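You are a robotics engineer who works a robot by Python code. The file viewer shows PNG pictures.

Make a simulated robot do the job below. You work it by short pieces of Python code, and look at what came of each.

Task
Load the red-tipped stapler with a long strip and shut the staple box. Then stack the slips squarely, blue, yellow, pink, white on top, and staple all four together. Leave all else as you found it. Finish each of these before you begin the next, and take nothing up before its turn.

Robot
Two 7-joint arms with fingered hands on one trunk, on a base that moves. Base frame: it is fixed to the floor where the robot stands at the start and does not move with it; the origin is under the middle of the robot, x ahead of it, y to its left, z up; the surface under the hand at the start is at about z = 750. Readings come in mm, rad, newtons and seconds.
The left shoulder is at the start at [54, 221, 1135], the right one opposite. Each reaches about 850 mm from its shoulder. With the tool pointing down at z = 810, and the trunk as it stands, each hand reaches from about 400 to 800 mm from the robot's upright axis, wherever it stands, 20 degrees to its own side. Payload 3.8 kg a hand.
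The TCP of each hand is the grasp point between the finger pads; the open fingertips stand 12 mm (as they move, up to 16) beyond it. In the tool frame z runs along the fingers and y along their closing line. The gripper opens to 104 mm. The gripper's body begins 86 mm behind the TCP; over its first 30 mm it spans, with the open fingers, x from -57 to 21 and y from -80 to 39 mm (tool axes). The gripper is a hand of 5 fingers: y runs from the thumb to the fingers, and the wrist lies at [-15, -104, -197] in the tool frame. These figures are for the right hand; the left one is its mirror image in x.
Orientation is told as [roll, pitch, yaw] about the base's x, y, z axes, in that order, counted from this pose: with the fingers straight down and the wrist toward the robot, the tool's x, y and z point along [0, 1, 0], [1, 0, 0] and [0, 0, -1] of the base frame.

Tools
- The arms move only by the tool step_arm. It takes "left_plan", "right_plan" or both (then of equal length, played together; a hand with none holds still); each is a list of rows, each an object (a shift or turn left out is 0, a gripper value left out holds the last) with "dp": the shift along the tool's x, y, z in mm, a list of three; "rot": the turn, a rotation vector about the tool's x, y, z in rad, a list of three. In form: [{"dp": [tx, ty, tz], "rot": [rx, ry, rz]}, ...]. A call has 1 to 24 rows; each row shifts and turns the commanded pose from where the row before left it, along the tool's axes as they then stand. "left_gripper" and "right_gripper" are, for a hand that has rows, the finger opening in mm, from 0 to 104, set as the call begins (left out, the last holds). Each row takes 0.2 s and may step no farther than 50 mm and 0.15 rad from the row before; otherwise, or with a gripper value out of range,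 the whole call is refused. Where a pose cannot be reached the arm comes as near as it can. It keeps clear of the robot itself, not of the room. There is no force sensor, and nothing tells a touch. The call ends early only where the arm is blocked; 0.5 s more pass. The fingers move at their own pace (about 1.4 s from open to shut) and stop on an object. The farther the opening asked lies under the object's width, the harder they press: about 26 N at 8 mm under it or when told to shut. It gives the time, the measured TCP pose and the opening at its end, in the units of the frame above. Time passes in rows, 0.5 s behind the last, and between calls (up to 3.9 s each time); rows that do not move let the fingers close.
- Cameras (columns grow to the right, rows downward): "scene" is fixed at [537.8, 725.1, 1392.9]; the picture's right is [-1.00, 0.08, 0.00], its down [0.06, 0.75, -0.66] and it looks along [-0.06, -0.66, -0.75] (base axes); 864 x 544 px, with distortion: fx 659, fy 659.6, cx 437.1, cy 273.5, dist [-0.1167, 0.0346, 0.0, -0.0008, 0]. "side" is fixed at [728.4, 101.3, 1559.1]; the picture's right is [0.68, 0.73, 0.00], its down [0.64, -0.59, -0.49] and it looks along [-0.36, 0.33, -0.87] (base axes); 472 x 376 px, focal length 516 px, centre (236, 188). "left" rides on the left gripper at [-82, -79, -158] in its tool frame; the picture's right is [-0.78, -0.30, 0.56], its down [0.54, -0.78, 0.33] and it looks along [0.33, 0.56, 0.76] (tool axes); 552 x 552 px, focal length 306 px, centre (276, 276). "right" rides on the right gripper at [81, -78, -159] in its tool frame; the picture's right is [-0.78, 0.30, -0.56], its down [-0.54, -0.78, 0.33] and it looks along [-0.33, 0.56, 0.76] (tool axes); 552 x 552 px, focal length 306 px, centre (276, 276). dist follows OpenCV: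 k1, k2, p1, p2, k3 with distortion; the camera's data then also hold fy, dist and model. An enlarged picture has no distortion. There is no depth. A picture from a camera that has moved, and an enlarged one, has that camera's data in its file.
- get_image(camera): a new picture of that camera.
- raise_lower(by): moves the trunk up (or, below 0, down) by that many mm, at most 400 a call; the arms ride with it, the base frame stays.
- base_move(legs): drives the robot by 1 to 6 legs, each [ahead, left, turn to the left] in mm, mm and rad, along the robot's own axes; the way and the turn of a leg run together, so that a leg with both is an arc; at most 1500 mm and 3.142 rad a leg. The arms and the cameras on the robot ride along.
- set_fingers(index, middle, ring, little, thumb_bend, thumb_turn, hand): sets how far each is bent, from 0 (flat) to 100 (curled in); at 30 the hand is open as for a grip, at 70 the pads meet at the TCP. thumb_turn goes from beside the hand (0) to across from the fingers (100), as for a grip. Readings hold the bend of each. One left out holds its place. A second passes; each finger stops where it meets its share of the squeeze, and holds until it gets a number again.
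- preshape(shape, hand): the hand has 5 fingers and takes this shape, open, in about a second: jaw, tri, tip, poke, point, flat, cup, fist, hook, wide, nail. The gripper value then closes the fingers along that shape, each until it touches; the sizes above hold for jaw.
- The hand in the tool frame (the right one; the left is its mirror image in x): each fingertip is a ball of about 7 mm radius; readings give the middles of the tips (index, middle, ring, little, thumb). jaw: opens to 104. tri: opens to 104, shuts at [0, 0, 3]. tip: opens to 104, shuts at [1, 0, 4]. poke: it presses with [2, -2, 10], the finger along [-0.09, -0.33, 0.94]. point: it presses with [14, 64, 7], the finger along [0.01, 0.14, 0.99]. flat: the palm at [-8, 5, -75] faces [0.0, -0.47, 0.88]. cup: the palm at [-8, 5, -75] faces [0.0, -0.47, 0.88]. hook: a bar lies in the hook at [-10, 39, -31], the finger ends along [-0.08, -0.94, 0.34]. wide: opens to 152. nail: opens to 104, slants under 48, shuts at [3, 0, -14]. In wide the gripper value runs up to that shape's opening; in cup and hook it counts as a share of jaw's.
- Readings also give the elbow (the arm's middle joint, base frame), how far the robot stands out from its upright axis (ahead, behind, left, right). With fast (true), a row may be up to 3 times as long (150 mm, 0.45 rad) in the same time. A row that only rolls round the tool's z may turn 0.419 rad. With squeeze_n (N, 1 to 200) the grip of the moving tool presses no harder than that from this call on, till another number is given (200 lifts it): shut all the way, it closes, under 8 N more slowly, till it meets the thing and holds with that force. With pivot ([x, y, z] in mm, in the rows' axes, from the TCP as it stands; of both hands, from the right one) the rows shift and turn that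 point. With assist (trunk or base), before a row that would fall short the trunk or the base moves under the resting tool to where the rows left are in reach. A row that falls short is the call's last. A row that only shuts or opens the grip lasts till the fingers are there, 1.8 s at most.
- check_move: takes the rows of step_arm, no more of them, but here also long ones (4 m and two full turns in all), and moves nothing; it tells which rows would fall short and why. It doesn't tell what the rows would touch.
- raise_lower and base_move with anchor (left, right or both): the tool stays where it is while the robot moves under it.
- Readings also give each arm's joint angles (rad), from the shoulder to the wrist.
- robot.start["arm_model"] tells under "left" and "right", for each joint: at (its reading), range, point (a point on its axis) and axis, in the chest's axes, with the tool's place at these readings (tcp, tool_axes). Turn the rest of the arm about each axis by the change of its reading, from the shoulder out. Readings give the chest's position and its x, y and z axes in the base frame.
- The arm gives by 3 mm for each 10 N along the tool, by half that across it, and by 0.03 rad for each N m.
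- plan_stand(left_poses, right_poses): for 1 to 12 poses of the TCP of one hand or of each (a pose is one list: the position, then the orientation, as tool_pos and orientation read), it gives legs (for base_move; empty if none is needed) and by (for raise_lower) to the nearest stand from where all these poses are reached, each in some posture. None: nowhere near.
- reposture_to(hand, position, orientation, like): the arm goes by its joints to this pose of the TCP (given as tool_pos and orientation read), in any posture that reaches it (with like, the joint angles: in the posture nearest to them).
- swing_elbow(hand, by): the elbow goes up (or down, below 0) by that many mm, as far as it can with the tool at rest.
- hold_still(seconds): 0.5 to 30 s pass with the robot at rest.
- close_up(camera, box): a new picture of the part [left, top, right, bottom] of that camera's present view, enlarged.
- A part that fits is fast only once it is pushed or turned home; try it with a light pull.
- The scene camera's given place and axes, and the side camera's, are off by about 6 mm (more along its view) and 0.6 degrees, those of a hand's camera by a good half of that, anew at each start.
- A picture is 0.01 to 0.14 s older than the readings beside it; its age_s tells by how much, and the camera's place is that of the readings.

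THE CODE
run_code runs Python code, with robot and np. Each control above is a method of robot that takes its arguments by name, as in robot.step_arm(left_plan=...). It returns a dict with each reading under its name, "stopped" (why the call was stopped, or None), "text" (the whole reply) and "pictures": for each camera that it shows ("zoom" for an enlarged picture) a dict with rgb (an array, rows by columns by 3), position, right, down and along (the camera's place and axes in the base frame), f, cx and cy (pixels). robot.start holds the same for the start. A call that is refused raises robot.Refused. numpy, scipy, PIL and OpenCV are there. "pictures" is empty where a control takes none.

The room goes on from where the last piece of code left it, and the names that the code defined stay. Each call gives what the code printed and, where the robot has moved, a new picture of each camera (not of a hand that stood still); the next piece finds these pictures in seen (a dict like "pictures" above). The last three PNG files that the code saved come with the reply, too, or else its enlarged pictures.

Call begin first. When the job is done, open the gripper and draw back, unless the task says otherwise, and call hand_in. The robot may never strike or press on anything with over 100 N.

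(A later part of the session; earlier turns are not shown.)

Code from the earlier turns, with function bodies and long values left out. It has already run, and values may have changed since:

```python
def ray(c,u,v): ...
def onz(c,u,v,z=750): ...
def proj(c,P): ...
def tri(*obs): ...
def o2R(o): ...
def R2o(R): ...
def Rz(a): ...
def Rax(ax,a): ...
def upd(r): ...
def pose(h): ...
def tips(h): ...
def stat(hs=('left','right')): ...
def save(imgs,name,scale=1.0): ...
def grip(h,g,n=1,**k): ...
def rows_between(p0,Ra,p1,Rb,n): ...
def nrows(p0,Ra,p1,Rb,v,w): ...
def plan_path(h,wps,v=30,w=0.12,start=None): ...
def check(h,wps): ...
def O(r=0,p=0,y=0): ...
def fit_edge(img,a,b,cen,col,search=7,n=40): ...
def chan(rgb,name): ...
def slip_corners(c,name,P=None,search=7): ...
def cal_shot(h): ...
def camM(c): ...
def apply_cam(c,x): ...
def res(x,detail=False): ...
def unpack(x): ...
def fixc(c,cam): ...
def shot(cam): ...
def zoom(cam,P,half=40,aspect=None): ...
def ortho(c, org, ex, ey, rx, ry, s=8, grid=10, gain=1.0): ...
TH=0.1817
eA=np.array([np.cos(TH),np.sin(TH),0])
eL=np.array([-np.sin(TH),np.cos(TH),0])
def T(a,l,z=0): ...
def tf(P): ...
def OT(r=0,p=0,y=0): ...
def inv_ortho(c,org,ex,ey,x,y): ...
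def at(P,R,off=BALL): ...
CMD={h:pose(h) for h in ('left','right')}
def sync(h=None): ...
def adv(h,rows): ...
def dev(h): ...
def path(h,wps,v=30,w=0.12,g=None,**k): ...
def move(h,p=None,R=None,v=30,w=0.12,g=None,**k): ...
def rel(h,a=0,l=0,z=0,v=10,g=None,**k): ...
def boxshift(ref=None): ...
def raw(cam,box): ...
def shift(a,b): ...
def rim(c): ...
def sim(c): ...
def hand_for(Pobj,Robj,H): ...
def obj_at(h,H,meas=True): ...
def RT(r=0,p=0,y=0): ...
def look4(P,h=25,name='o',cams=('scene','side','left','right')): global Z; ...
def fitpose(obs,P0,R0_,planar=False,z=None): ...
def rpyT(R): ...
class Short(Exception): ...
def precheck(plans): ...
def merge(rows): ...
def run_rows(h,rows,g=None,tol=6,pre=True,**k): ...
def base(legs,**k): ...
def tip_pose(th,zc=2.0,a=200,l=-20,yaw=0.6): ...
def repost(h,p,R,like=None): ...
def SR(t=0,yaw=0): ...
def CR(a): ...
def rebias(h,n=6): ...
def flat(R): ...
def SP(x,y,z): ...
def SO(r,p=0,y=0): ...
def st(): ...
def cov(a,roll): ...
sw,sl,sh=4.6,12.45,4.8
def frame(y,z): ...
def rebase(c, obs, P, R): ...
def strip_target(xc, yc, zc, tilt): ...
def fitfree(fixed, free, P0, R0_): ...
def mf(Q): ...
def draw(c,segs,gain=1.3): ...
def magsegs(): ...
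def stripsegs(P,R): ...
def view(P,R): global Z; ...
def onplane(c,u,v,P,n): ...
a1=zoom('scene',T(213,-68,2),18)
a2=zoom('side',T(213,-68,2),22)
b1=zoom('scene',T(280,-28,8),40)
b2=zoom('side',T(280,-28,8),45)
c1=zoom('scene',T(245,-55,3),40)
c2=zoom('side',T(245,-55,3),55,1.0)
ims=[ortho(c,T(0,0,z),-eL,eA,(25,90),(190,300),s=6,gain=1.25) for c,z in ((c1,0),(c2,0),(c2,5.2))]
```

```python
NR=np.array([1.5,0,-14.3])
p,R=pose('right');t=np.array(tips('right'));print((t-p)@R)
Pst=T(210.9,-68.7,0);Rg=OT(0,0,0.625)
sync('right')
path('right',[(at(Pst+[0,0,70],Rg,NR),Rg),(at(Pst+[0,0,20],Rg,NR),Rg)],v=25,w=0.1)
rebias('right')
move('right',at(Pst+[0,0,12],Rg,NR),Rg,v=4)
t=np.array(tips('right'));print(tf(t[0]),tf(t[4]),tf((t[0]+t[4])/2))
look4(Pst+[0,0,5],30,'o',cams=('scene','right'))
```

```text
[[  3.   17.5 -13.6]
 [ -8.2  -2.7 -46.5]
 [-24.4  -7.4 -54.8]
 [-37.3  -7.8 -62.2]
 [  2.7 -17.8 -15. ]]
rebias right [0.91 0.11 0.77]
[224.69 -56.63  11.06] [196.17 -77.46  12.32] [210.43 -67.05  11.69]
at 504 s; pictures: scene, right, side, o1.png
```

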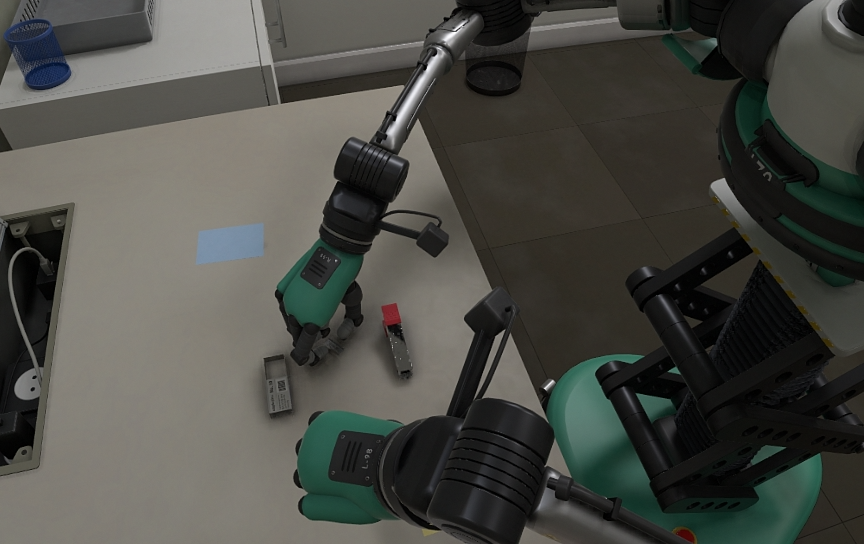

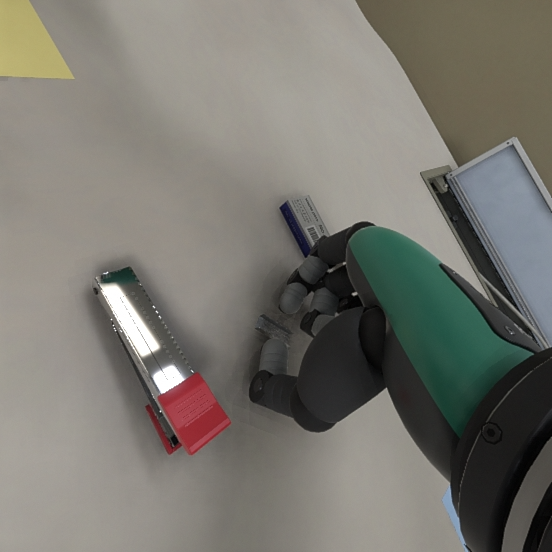

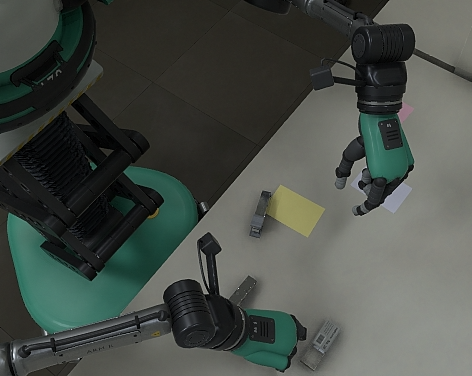

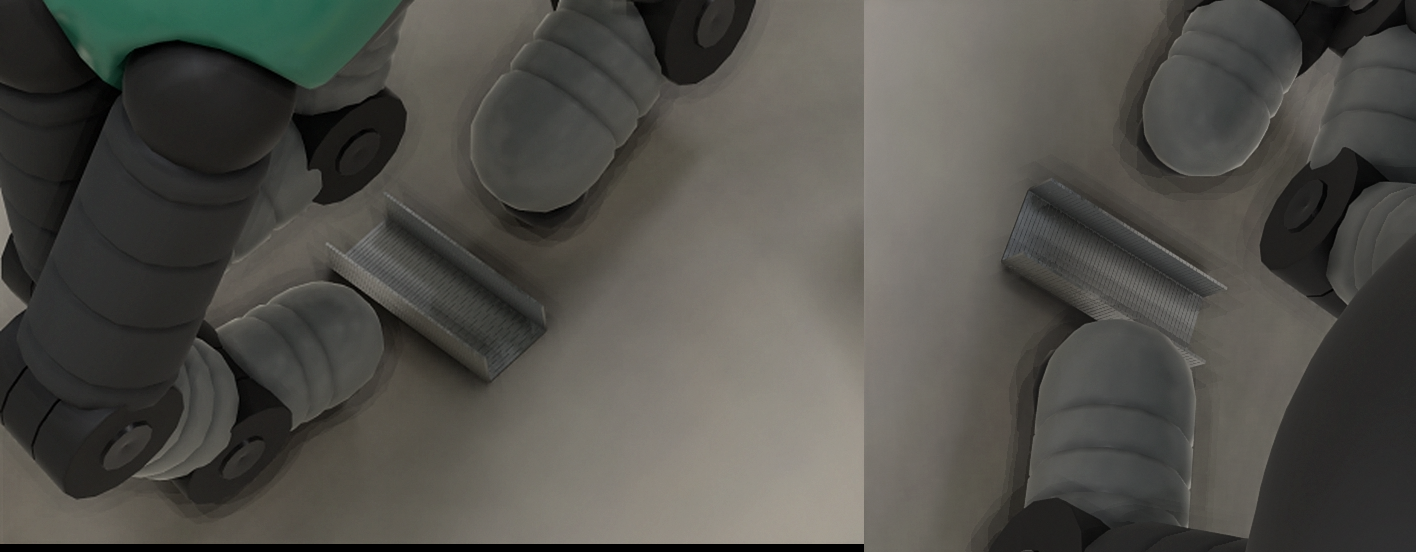

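```python
NR=np.array([2.85,-0.1,-14.3])
move('right',at(Pst+[0,0,7.5],Rg,NR),Rg,v=2)
t=np.array(tips('right'));print(tf(t[0]),tf(t[4]),tf((t[0]+t[4])/2),dev('right'))
r=grip('right',0,6,squeeze_n=4)
t=np.array(tips('right'));print(tf(t[0]),tf(t[4]),tf((t[0]+t[4])/2));stat()
rel('right',z=16,v=4)
stat()
look4(Pst+[0,0,18],25,'o',cams=('scene','right'))
```

```text
[224.77 -57.26   6.66] [196.26 -78.08   7.92] [210.52 -67.67   7.29] (array([-0.29,  1.06, -0.2 ]), array([ 0.71, -4.42, -2.7 ]))
[217.33 -61.54   5.53] [201.47 -75.13   7.25] [209.4  -68.34   6.39]
left [569.1, 478.7, 878.7] [-0.301, 0.002, -0.316] gap 33.2 tip [57.0, 93.0, 95.0, 96.0, 58.0, 100.0] q [1.089, 0.761, -0.613, 1.702, 1.274, -1.321, 0.208] elb [200.0, 676.9, 937.9]
right [620.9, 265.0, 742.4] [-0.002, -0.004, 0.804] gap 5.0 nail [75.0, 98.0, 99.0, 100.0, 50.0, 100.0] q [1.482, 0.709, -1.511, 1.635, 1.052, -0.827, 0.433] elb [392.5, -103.0, 992.9]
base [18.8, 222.4, 0.181] chest [56.3, 231.6, 1076.5] t 507.0
left [569.2, 478.8, 878.7] [-0.301, 0.002, -0.316] gap 33.2 tip [57.0, 93.0, 95.0, 96.0, 58.0, 100.0] q [1.089, 0.761, -0.613, 1.702, 1.274, -1.321, 0.208] elb [200.0, 676.9, 937.9]
right [622.5, 264.3, 758.4] [-0.002, -0.004, 0.804] gap 4.1 nail [75.0, 99.0, 100.0, 100.0, 50.0, 100.0] q [1.501, 0.717, -1.496, 1.653, 1.073, -0.857, 0.428] elb [394.9, -102.9, 999.6]
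base [18.8, 222.4, 0.181] chest [56.5, 231.6, 1076.5] t 508.2
at 508 s; pictures: scene, right, side, o1.png
```

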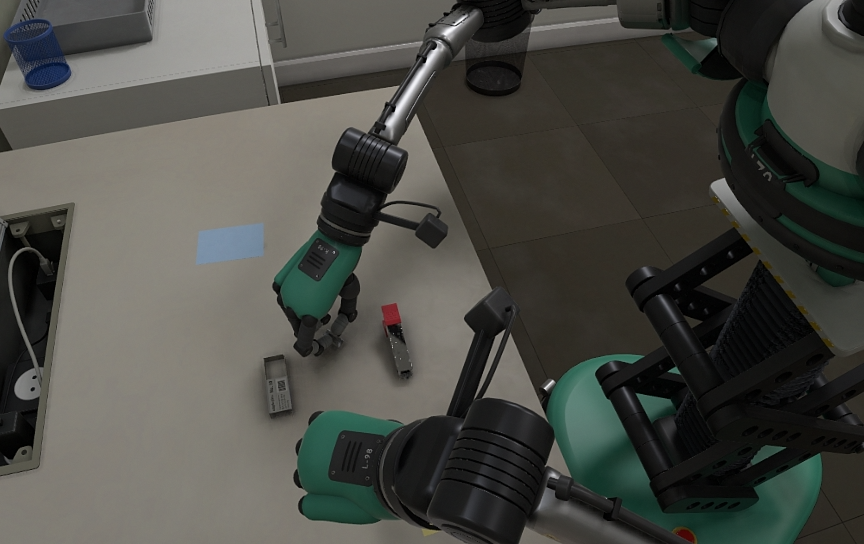

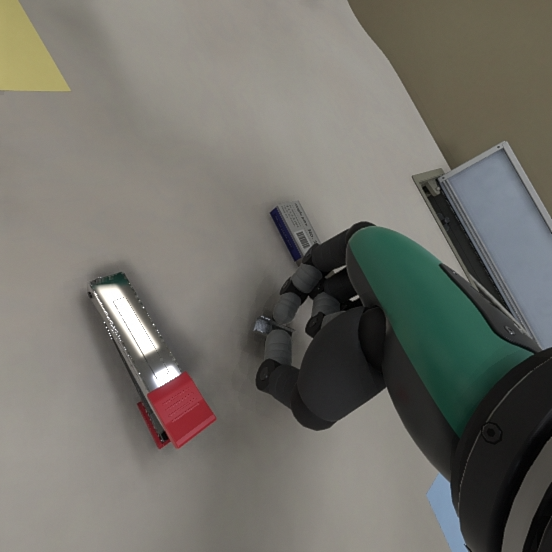

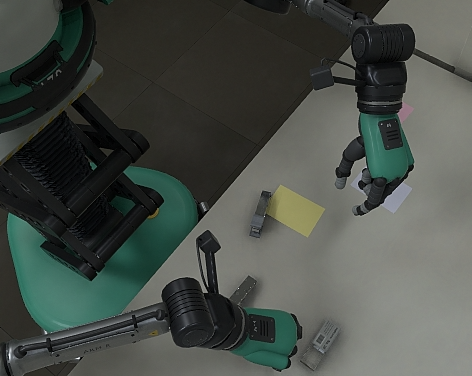

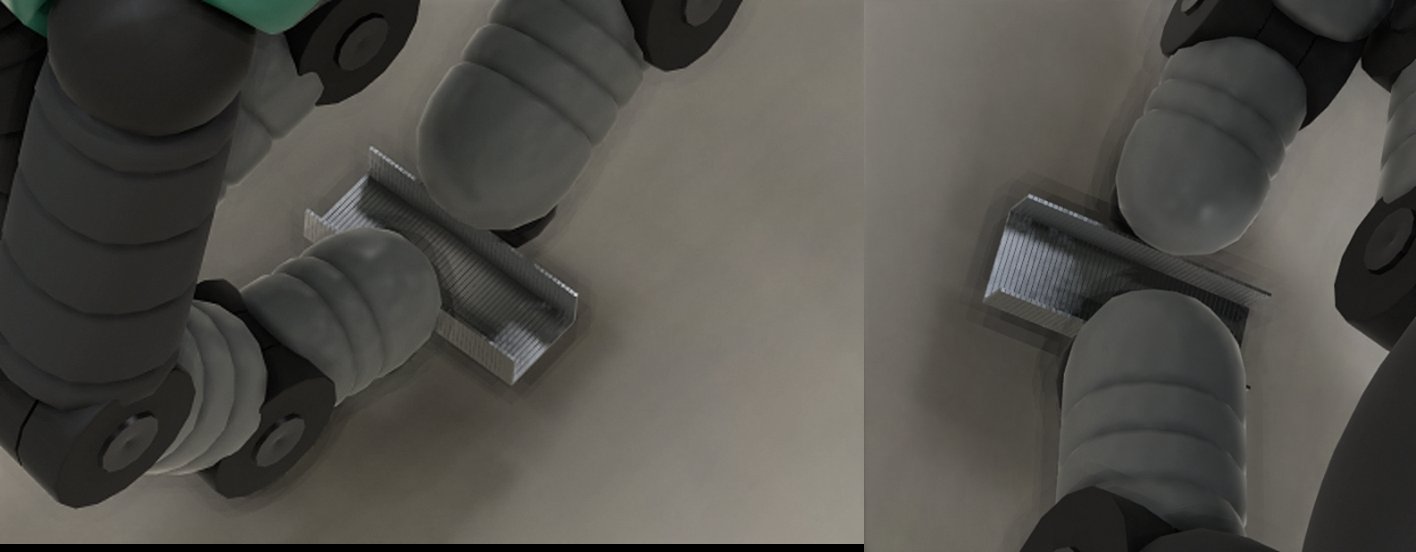

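```python
a1=tri([(Z['scene'],(577,294)),(Z['right'],(133,291))]) if False else None
```

```text
at 508 s; pictures: none, as the robot has not moved
```

```python
S_,R_=Z['scene'],Z['right']
# object frame: x width (toward index), y length (toward +l end), z up, origin crown underside centre
obs=[(S_,(-sw,-sl,sh),370,148),(S_,(sw,-sl,sh),305,209),(S_,(-sw,sl,sh),577,294),(S_,(sw,sl,sh),513,361),(S_,(sw,sl,0),513,385),(S_,(-sw,sl,0),574,322),
     (R_,(sw,sl,sh),165,196),(R_,(sw,sl,0),145,213),(R_,(-sw,sl,sh),133,291),(R_,(-sw,sl,0),120,299),(R_,(sw,-sl,sh),406,295)]
Pq,Rq,e=fitpose(obs,Pst+[0,0,16],RT(0,0,0.625));print(tf(Pq),rpyT(Rq),e)
p,R=pose('right');HS=(R.T@(Pq-p),R.T@Rq);print(HS[0])
Ptr=T(280.7,-50.9,0)
p1,R1=hand_for(Ptr+[0,0,25],RT(0,0,0),HS);print(R2o(Rz(-TH)@R1))
rel('right',z=15,v=8)
move('right',p1,R1,v=12,w=0.07)
rebias('right',4)
p1,R1=hand_for(Ptr+[0,0,15],RT(0,0,0),HS)
move('right',p1,R1,v=4)
Pq,Rq=obj_at('right',HS);print(tf(Pq),rpyT(Rq));stat()
look4(Ptr+[0,0,12],28,'o',cams=('scene','right'))
```

```text
[210.28 -70.34  13.72] [-0.18 -0.04  0.72] 0.36783849404577396
[ 2.62 -2.4  -5.34]
[ 0.17  0.05 -0.09]
rebias right [-0.03 -0.91  0.3 ]
[281.17 -50.87  14.22] [ 0. -0. -0.]
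left [569.3, 478.8, 878.6] [-0.301, 0.002, -0.316] gap 33.2 tip [57.0, 93.0, 95.0, 96.0, 58.0, 100.0] q [1.091, 0.761, -0.613, 1.703, 1.276, -1.321, 0.208] elb [199.6, 679.1, 939.6]
right [687.4, 294.9, 758.4] [0.176, 0.048, 0.093] gap 3.9 nail [75.0, 99.0, 100.0, 100.0, 50.0, 100.0] q [1.496, 0.468, -1.44, 1.354, 0.845, -1.056, 1.168] elb [413.5, -32.7, 988.0]
base [18.8, 222.4, 0.181] chest [57.9, 231.6, 1077.8] t 515.1
at 515 s; pictures: scene, right, side, o1.png
```

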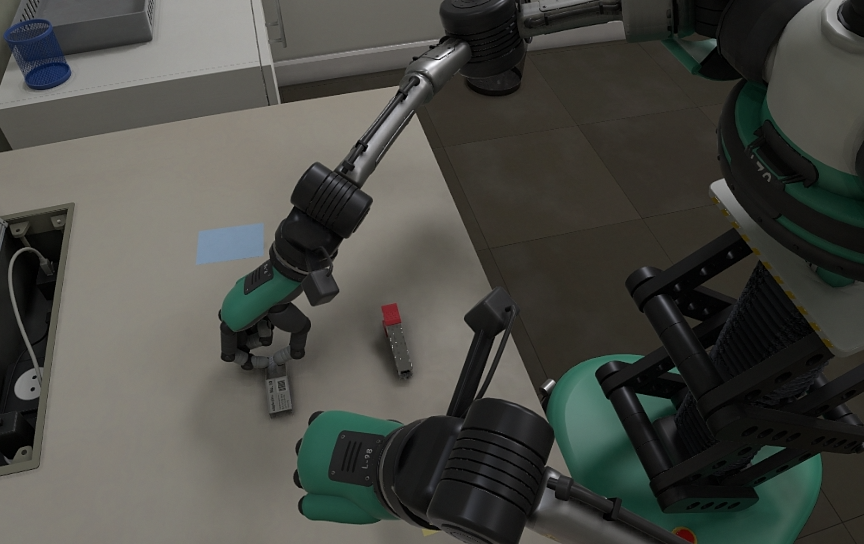

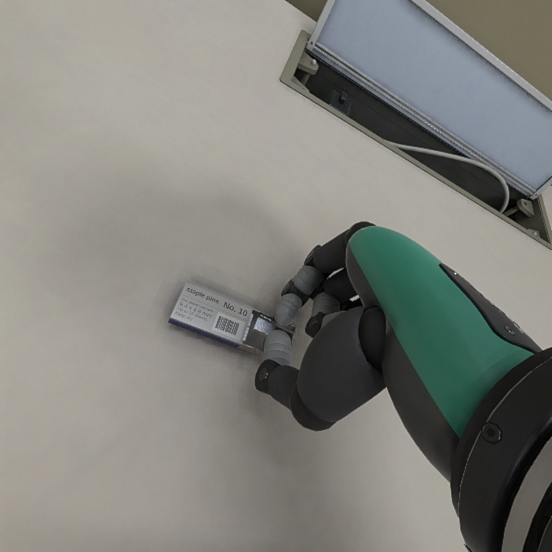

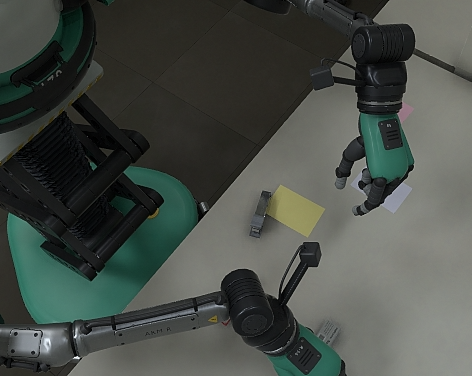

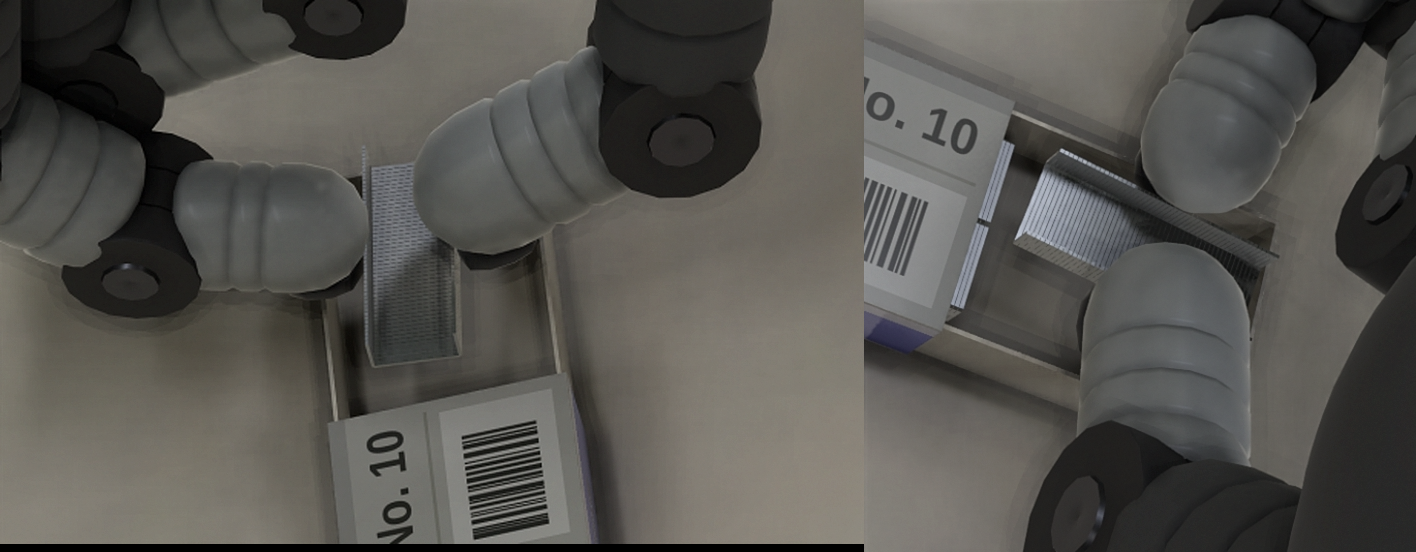

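```python
S_,R_=Z['scene'],Z['right']
obs=[(S_,(sw,-sl,sh),363,147),(S_,(sw,sl,0),374,366),(S_,(-sw,sl,0),461,355),(S_,(sw,sl,sh),367,345),
     (R_,(sw,sl,sh),197,150),(R_,(sw,sl,0),181,168),(R_,(-sw,sl,sh),161,233),(R_,(-sw,sl,0),151,243),(R_,(sw,-sl,sh),413,255)]
Pq,Rq,e=fitpose(obs,Ptr+[0,0,14],RT(0,0,0));print(tf(Pq),rpyT(Rq),e)
P,e=tri((S_,328,422),(R_,151,101));print('sleeve far',tf(P),e)
P,e=tri((S_,569,373),(R_,80,327));print('sleeve near',tf(P),e)
P,e=tri((S_,374,366),(R_,181,168));print('strip',tf(P),e)
print('tray end',tf(onz(R_,410,221,760.9)))
```

```text
[281.51 -49.01  15.9 ] [-0.03 -0.03 -0.08] 0.7938307893448792
sleeve far [292.56 -32.47  14.38] [0.48 0.48]
sleeve near [267.78 -32.04  14.89] [0.01 0.01]
strip [286.94 -37.37  15.3 ] [0.71 0.71]
tray end [292.29 -64.    10.9 ]
at 515 s; pictures: none, as the robot has not moved
```

```python
for nm,c,u,v,z in [('R sleeve far',R_,151,101,11.4),('R sleeve near',R_,80,327,11.4),('R short strip end',R_,150,145,5.2),('R short strip end2',R_,100,308,5.2),('R tray end',R_,410,221,10.9),
  ('S sleeve far',S_,328,422,11.4),('S sleeve near',S_,569,373,11.4)]:
    print(nm,tf(onz(c,u,v,750+z)))
for z in (12,13,14,15):
    print(z,'S',tf(onz(S_,374,366,750+z)),tf(onz(S_,461,355,750+z)),'R',tf(onz(R_,181,168,750+z)),tf(onz(R_,151,243,750+z)))
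```

```text
R sleeve far [293.42 -32.89  11.4 ]
R sleeve near [268.82 -32.88  11.4 ]
R short strip end [291.45 -35.69   5.2 ]
R short strip end2 [273.19 -35.74   5.2 ]
R tray end [292.29 -64.    10.9 ]
S sleeve far [293.34 -34.9   11.4 ]
S sleeve near [268.09 -34.44  11.4 ]
12 S [287.92 -40.24  12.  ] [278.86 -39.24  12.  ] R [287.61 -37.82  12.  ] [279.06 -37.08  12.  ]
13 S [287.79 -39.54  13.  ] [278.75 -38.54  13.  ] R [287.21 -37.56  13.  ] [278.7  -36.81  13.  ]
14 S [287.67 -38.85  14.  ] [278.64 -37.85  14.  ] R [286.8  -37.29  14.  ] [278.35 -36.55  14.  ]
15 S [287.55 -38.15  15.  ] [278.53 -37.15  15.  ] R [286.4  -37.02  15.  ] [277.99 -36.29  15.  ]
at 515 s; pictures: none, as the robot has not moved
```

```python
rel('right',a=-1.8,l=0.0,z=-2.0,v=1.5)
Pq,Rq=obj_at('right',HS);print(tf(Pq),rpyT(Rq))
grip('right',16,4,squeeze_n=4)
rel('right',z=30,v=6)
look4(Ptr+[0,0,6],28,'o',cams=('scene','right'))
```

```text
[278.63 -49.19  12.52] [ 0. -0. -0.]
at 519 s; pictures: scene, right, side, o1.png
```

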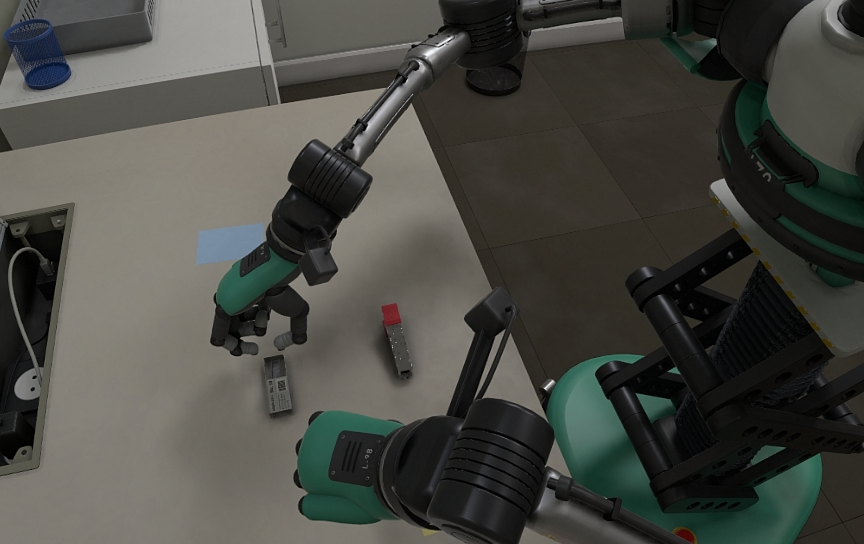

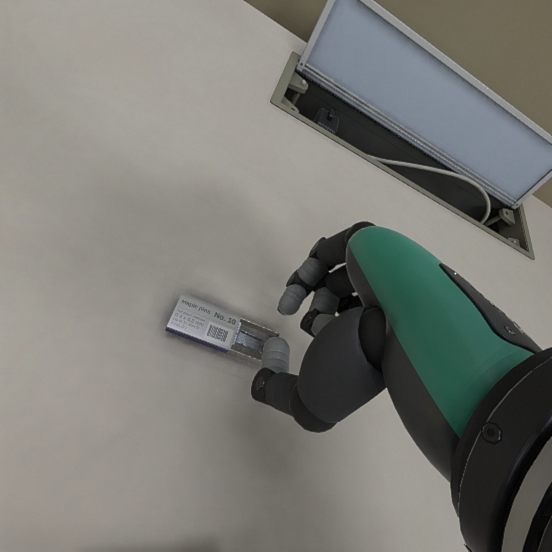

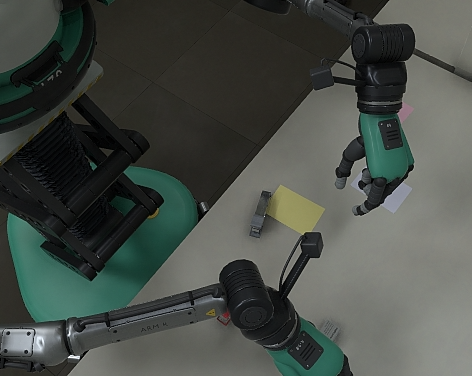

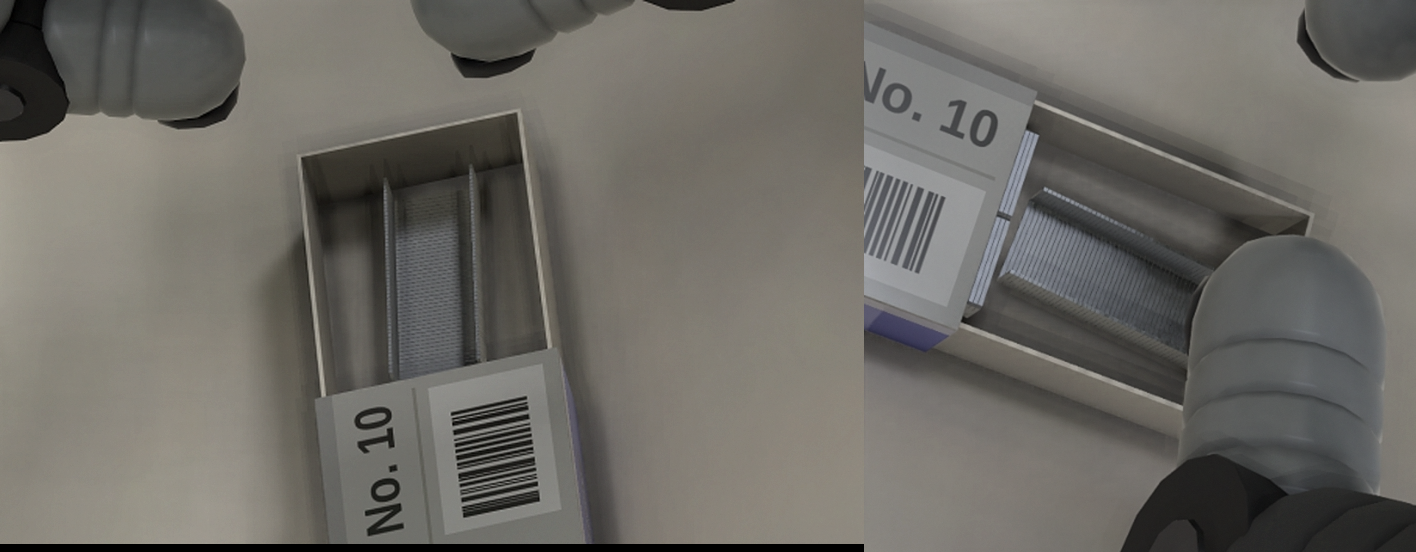

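```python
RL=OT(-0.55,0,0);RR=OT(0.55,0,0)
move('right',at(T(281,-110,50),RR),RR,v=20,w=0.1)
upd(robot.preshape(shape='tip',hand='right'));grip('right',0,6,squeeze_n=5)
sync('left')
path('left',[(at(T(281,-4,60),RL),RL),(at(T(281,-4,26),RL),RL)],v=25,w=0.1,g=39)
rebias('left')
move('left',at(T(281,-4,9.0),RL),RL,v=4)
t=np.array(tips('left'));print(tf(t[0]),tf(t[4]),tf((t[0]+t[4])/2))
move('right',at(T(281,-82,22),RR),RR,v=12)
rebias('right')
move('right',at(T(281,-80,9.0),RR),RR,v=4)
t=np.array(tips('right'));print(tf(t[0]),tf(t[4]),tf((t[0]+t[4])/2))
look4(T(281,-35,6),50,'o')
```

```text
rebias left [-0.9   0.93  0.77]
[308.29  -4.28  10.45] [253.79  -4.69  10.67] [281.04  -4.48  10.56]
rebias right [-0.08  0.04 -0.01]
[285.57 -76.98   9.54] [274.75 -79.99   9.38] [280.16 -78.49   9.46]
at 539 s; pictures: scene, right, left, side, o1.png, o2.png
```

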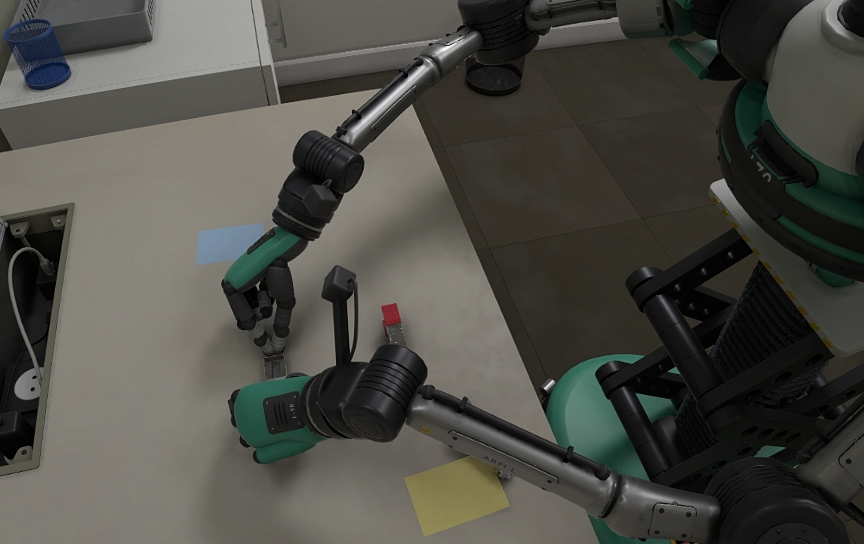

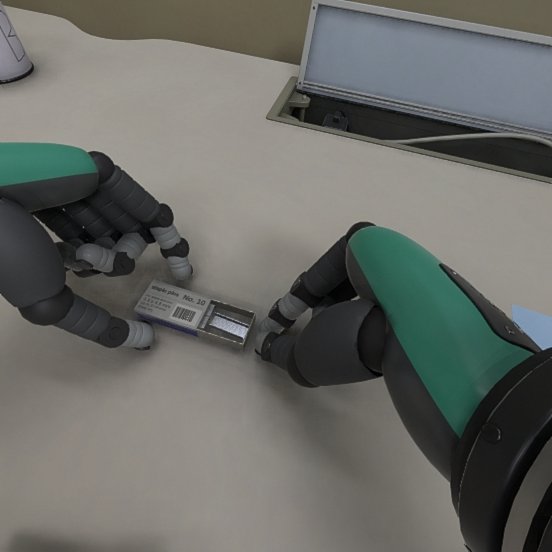

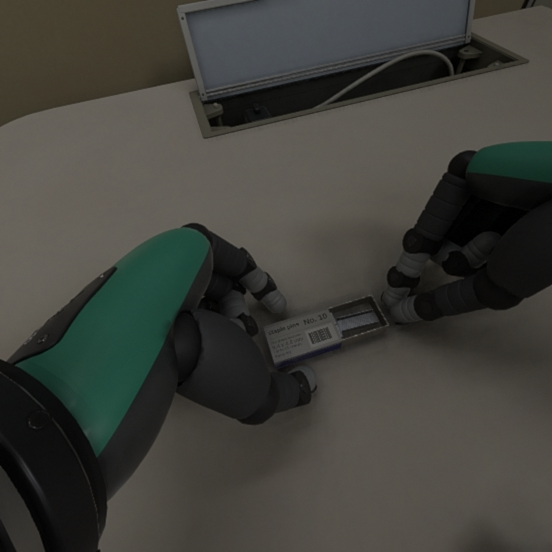

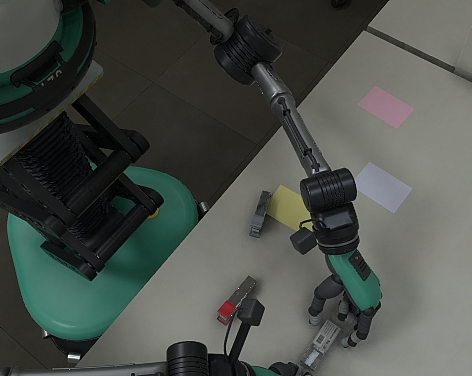

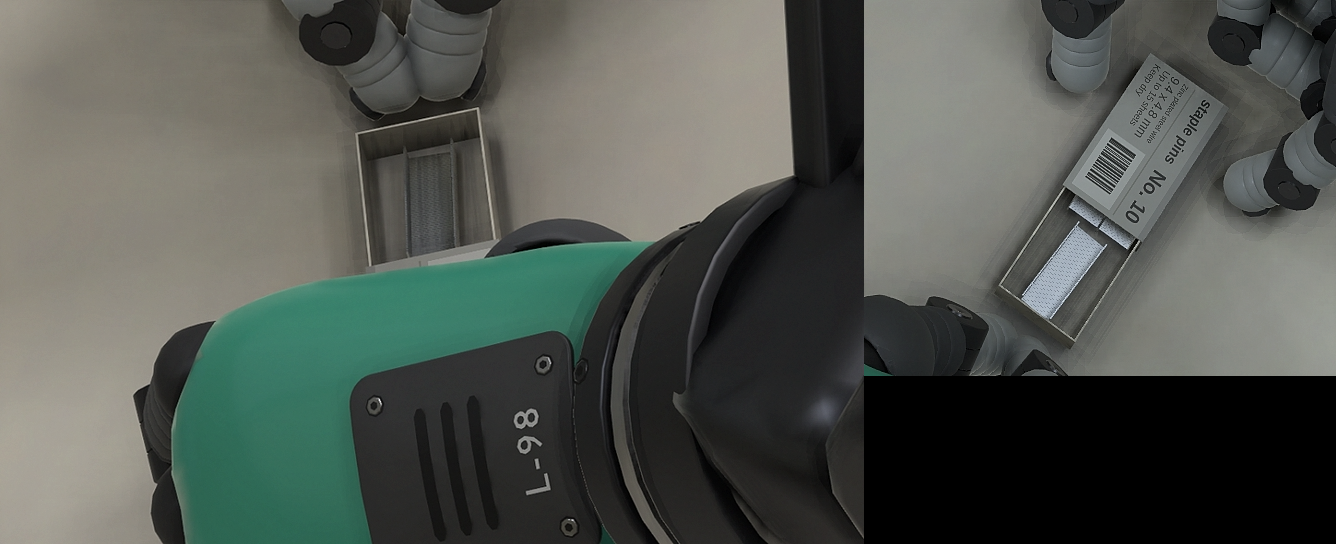

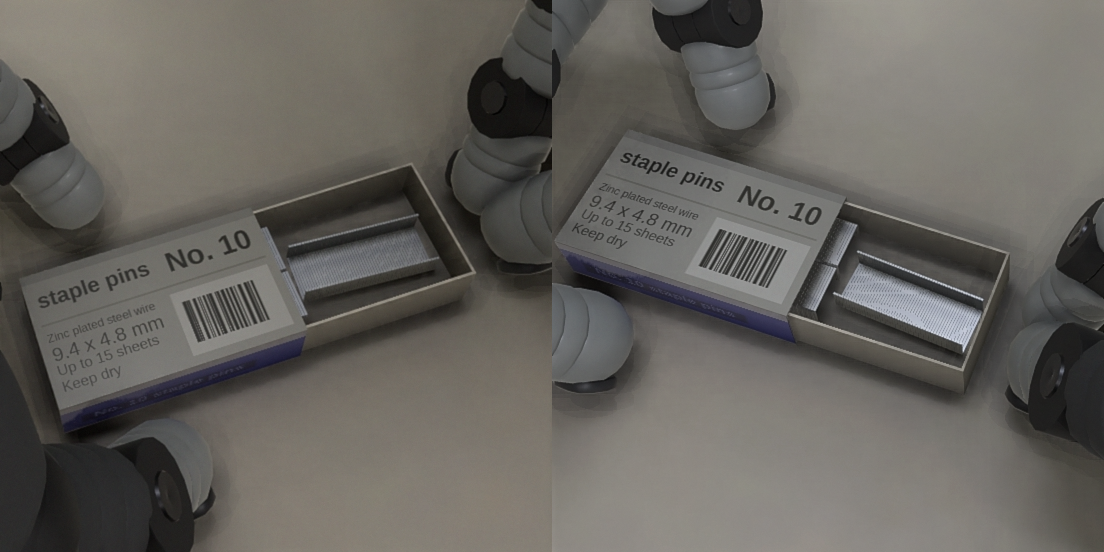

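```python
rel('left',l=-5,z=-2.2,v=2)
t=np.array(tips('left'));print(tf(t[0]),tf(t[4]),tf((t[0]+t[4])/2))
grip('left',0,6,squeeze_n=5)
t=np.array(tips('left'));print(tf(t[0]),tf(t[4]),tf((t[0]+t[4])/2))
rel('right',a=-1.5,l=3,z=-0.8,v=2)
rel('right',l=22,v=2.5)
t=np.array(tips('right'));print(tf(t[0]),tf(t[4]),tf((t[0]+t[4])/2))
stat()
look4(T(281,-20,6),40,'o',cams=('left','right'))
```

```text
[307.13  -8.28   9.46] [255.02  -7.03  11.01] [281.08  -7.65  10.24]
[297.71  -9.46   9.5 ] [262.01  -9.37   9.57] [279.86  -9.41   9.53]
[283.81 -52.76   9.44] [272.99 -55.79   9.28] [278.4  -54.27   9.36]
left [676.3, 339.5, 761.3] [-0.545, 0.0, 0.187] gap 26.1 tip [63.0, 100.0, 100.0, 100.0, 60.0, 100.0] q [1.021, 0.318, -0.799, 1.367, 0.684, -0.942, 0.862] elb [254.0, 565.0, 879.9]
right [685.4, 290.0, 762.0] [0.555, -0.001, 0.176] gap 0.0 tip [70.0, 100.0, 100.0, 100.0, 70.0, 100.0] q [1.33, 0.651, -1.302, 1.438, 1.025, -0.677, 1.042] elb [384.1, -87.3, 958.3]
base [18.8, 222.4, 0.181] chest [57.3, 231.8, 1076.6] t 544.7
at 545 s; pictures: scene, right, left, side, o1.png
```

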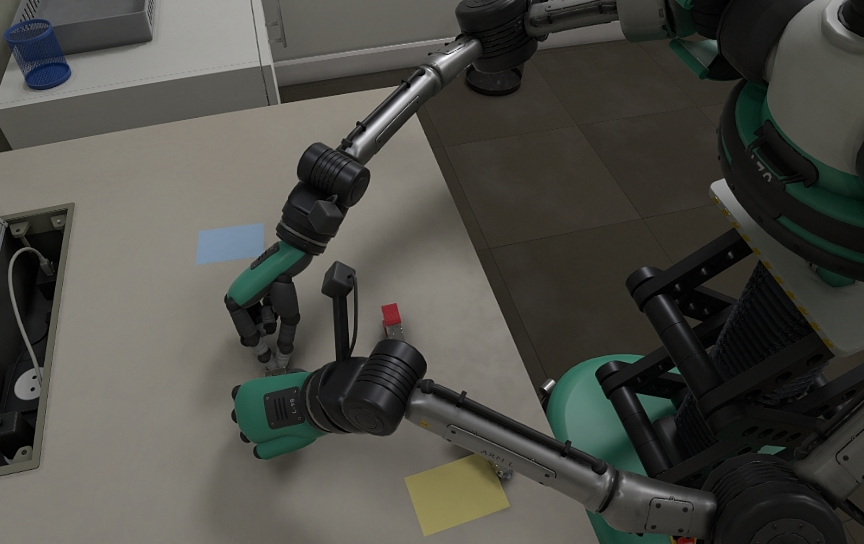

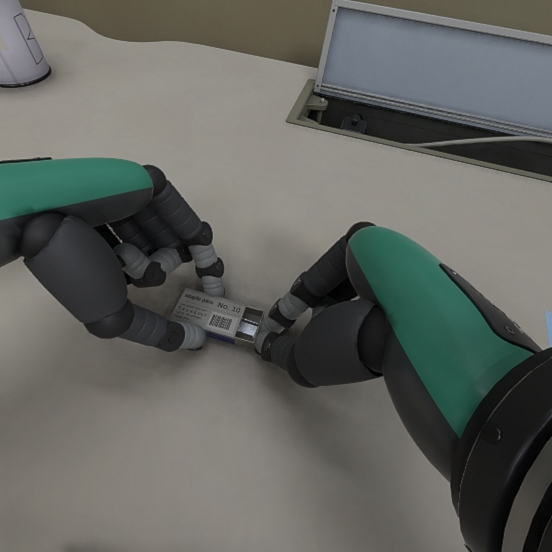

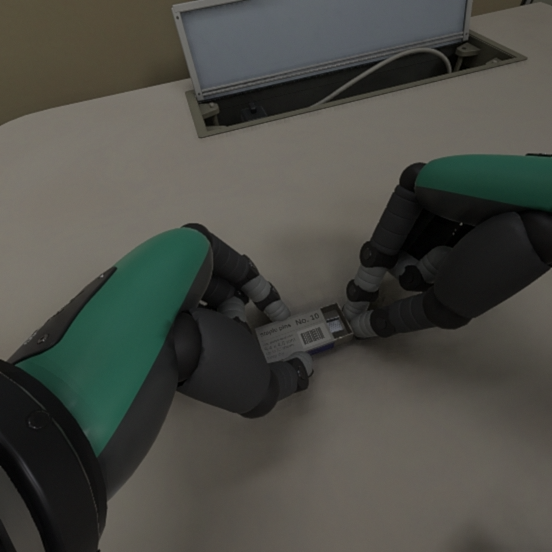

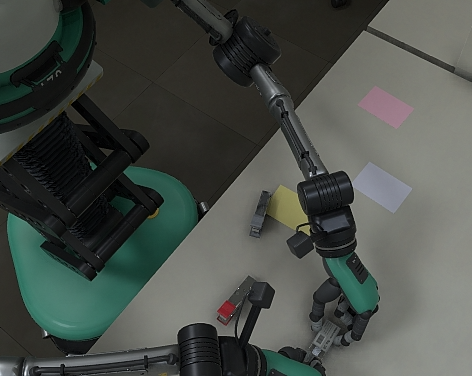

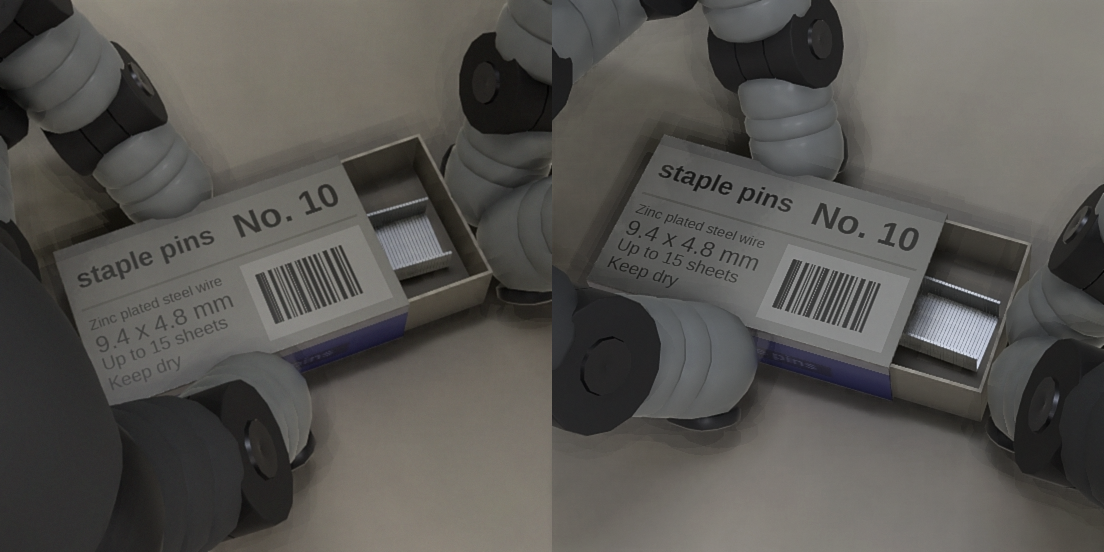

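```python
rel('right',l=12.0,v=1.5)
t=np.array(tips('right'));print(tf(t[0]),tf(t[4]),tf((t[0]+t[4])/2))
look4(T(281,-25,6),28,'o',cams=('left','right'))
```

```text
[283.57 -39.7   10.14] [272.75 -42.73   9.98] [278.16 -41.21  10.06]
at 547 s; pictures: scene, right, side, o1.png
```

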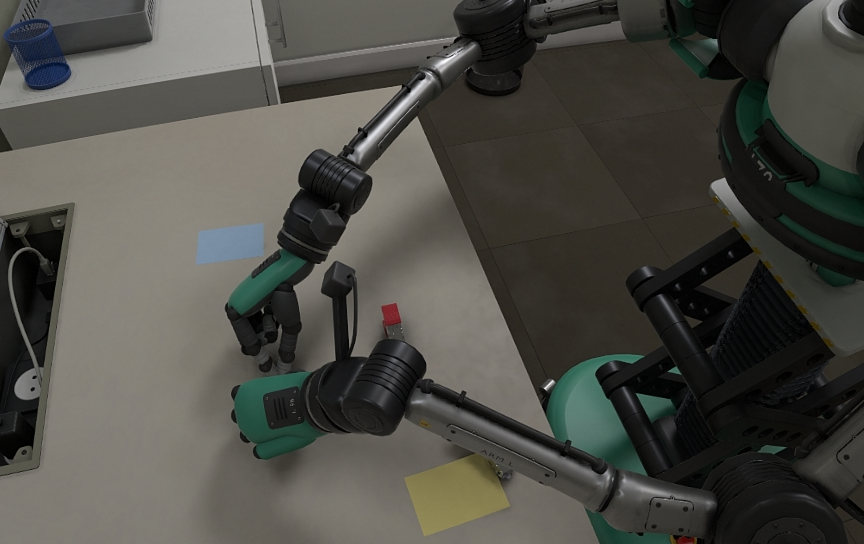

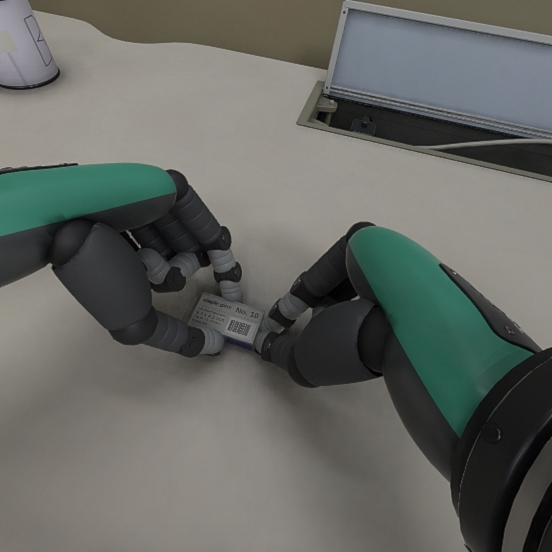

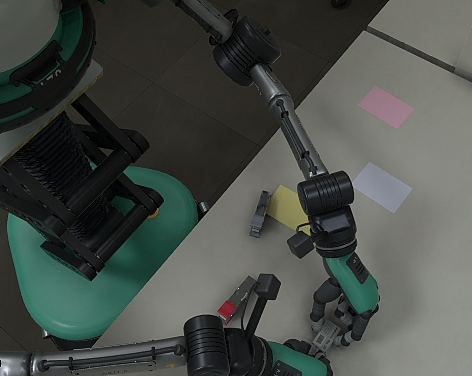

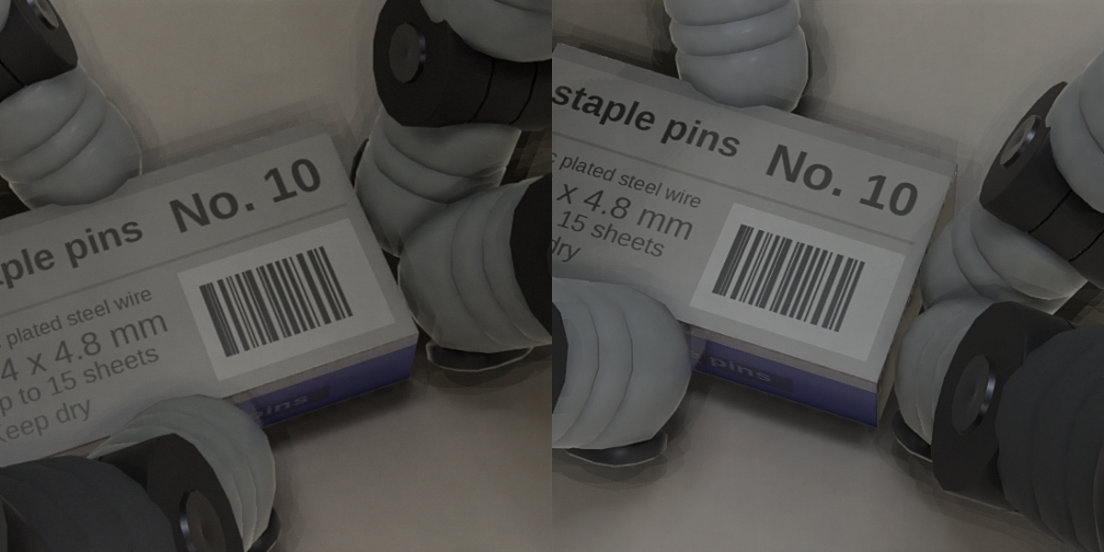

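```python
rel('right',l=-15,z=3,v=4)
rel('right',l=-25,z=30,v=12)
look4(T(281,-15,6),32,'o',cams=('side','right'))
move('right',T(170,-200,110),OT(0.4,0,0.1),v=30,w=0.1)
print(check('left',[(CMD['left'][0]+186.5*eA+35.7*eL,CMD['left'][1])]))
print(check('left',[(CMD['left'][0]+106.5*eA+35.7*eL,CMD['left'][1])]))
```

```text
left hand would fall short: row 1 (row 1: the arm is stretched; short by 76.0 mm and 0.0 rad; the last pose is in reach with the trunk moved by -150.0 mm; with assist the robot looks for a place from which the rows are in reach)
left fingertips at the last pose, as now bent (base frame): [[872.0, 408.0, 757.0], [845.0, 444.0, 803.0], [839.0, 461.0, 801.0], [836.0, 473.0, 800.0], [836.0, 402.0, 757.0]]
every row is in reach
left fingertips at the last pose, as now bent (base frame): [[793.0, 394.0, 757.0], [766.0, 430.0, 803.0], [761.0, 446.0, 800.0], [758.0, 458.0, 800.0], [757.0, 387.0, 757.0]]
at 551 s; pictures: scene, right, side, o1.png
```

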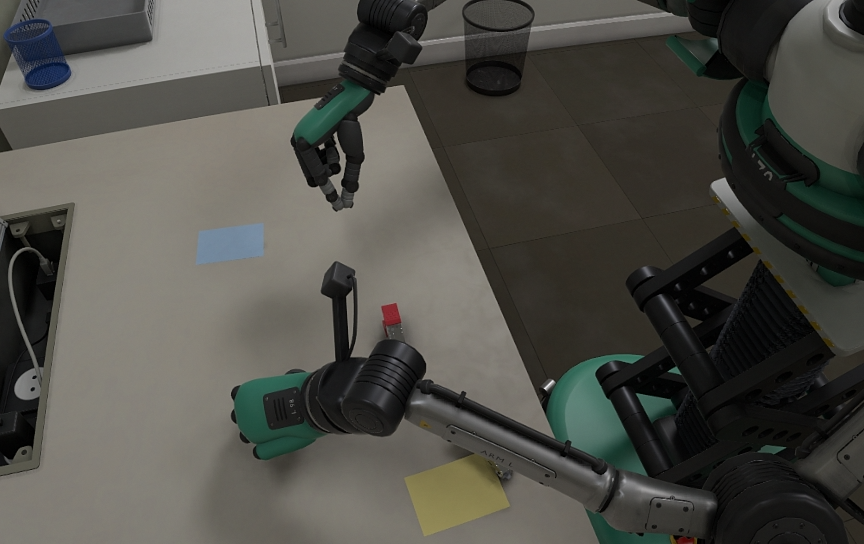

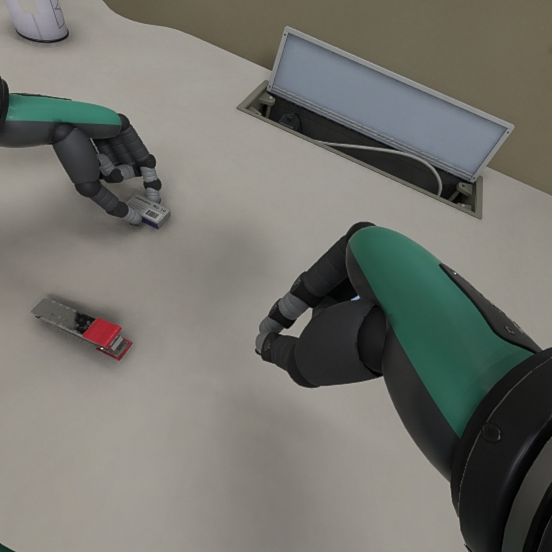

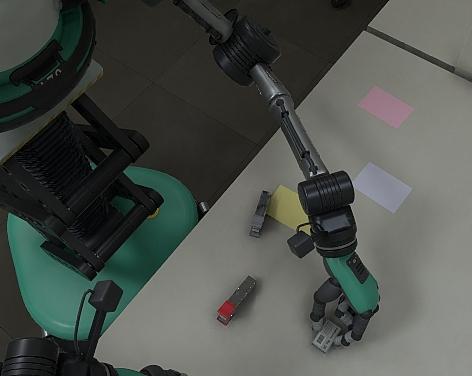

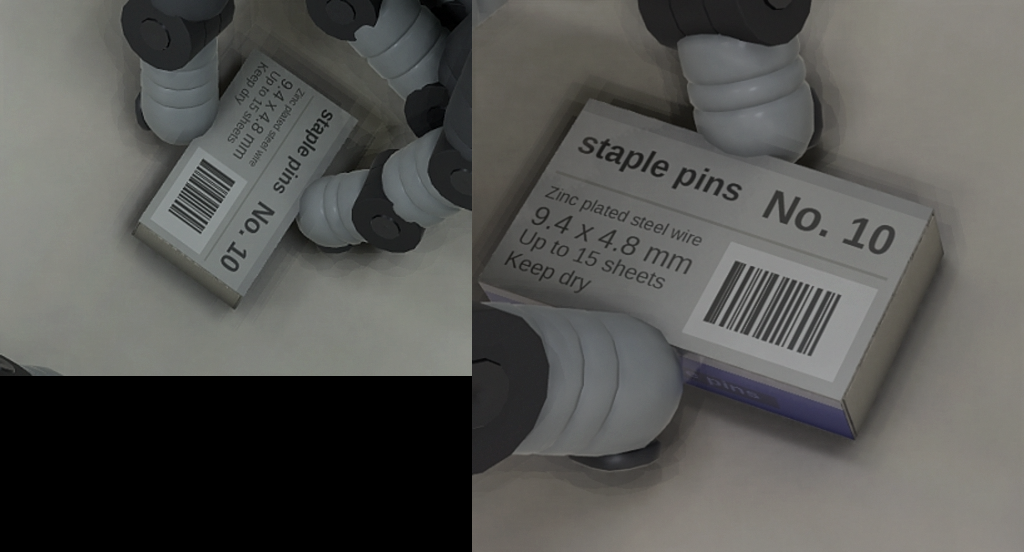

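```python
rel('left',z=12,v=3)
stat()
look4(T(281,-12,16),35,'o',cams=('side','left'))
```

```text
left [678.2, 338.7, 772.4] [-0.545, -0.005, 0.187] gap 22.3 tip [62.0, 97.0, 99.0, 100.0, 61.0, 100.0] q [1.031, 0.318, -0.794, 1.379, 0.684, -0.963, 0.867] elb [254.4, 566.0, 884.5]
right [603.3, 128.8, 859.3] [0.41, 0.004, 0.279] gap 0.0 tip [70.0, 100.0, 100.0, 100.0, 70.0, 100.0] q [1.4, 1.251, -1.215, 1.972, 1.339, -0.852, 0.782] elb [295.6, -220.7, 1028.3]
base [18.8, 222.4, 0.181] chest [56.9, 230.0, 1079.4] t 552.6
at 553 s; pictures: scene, left, side, o1.png
```

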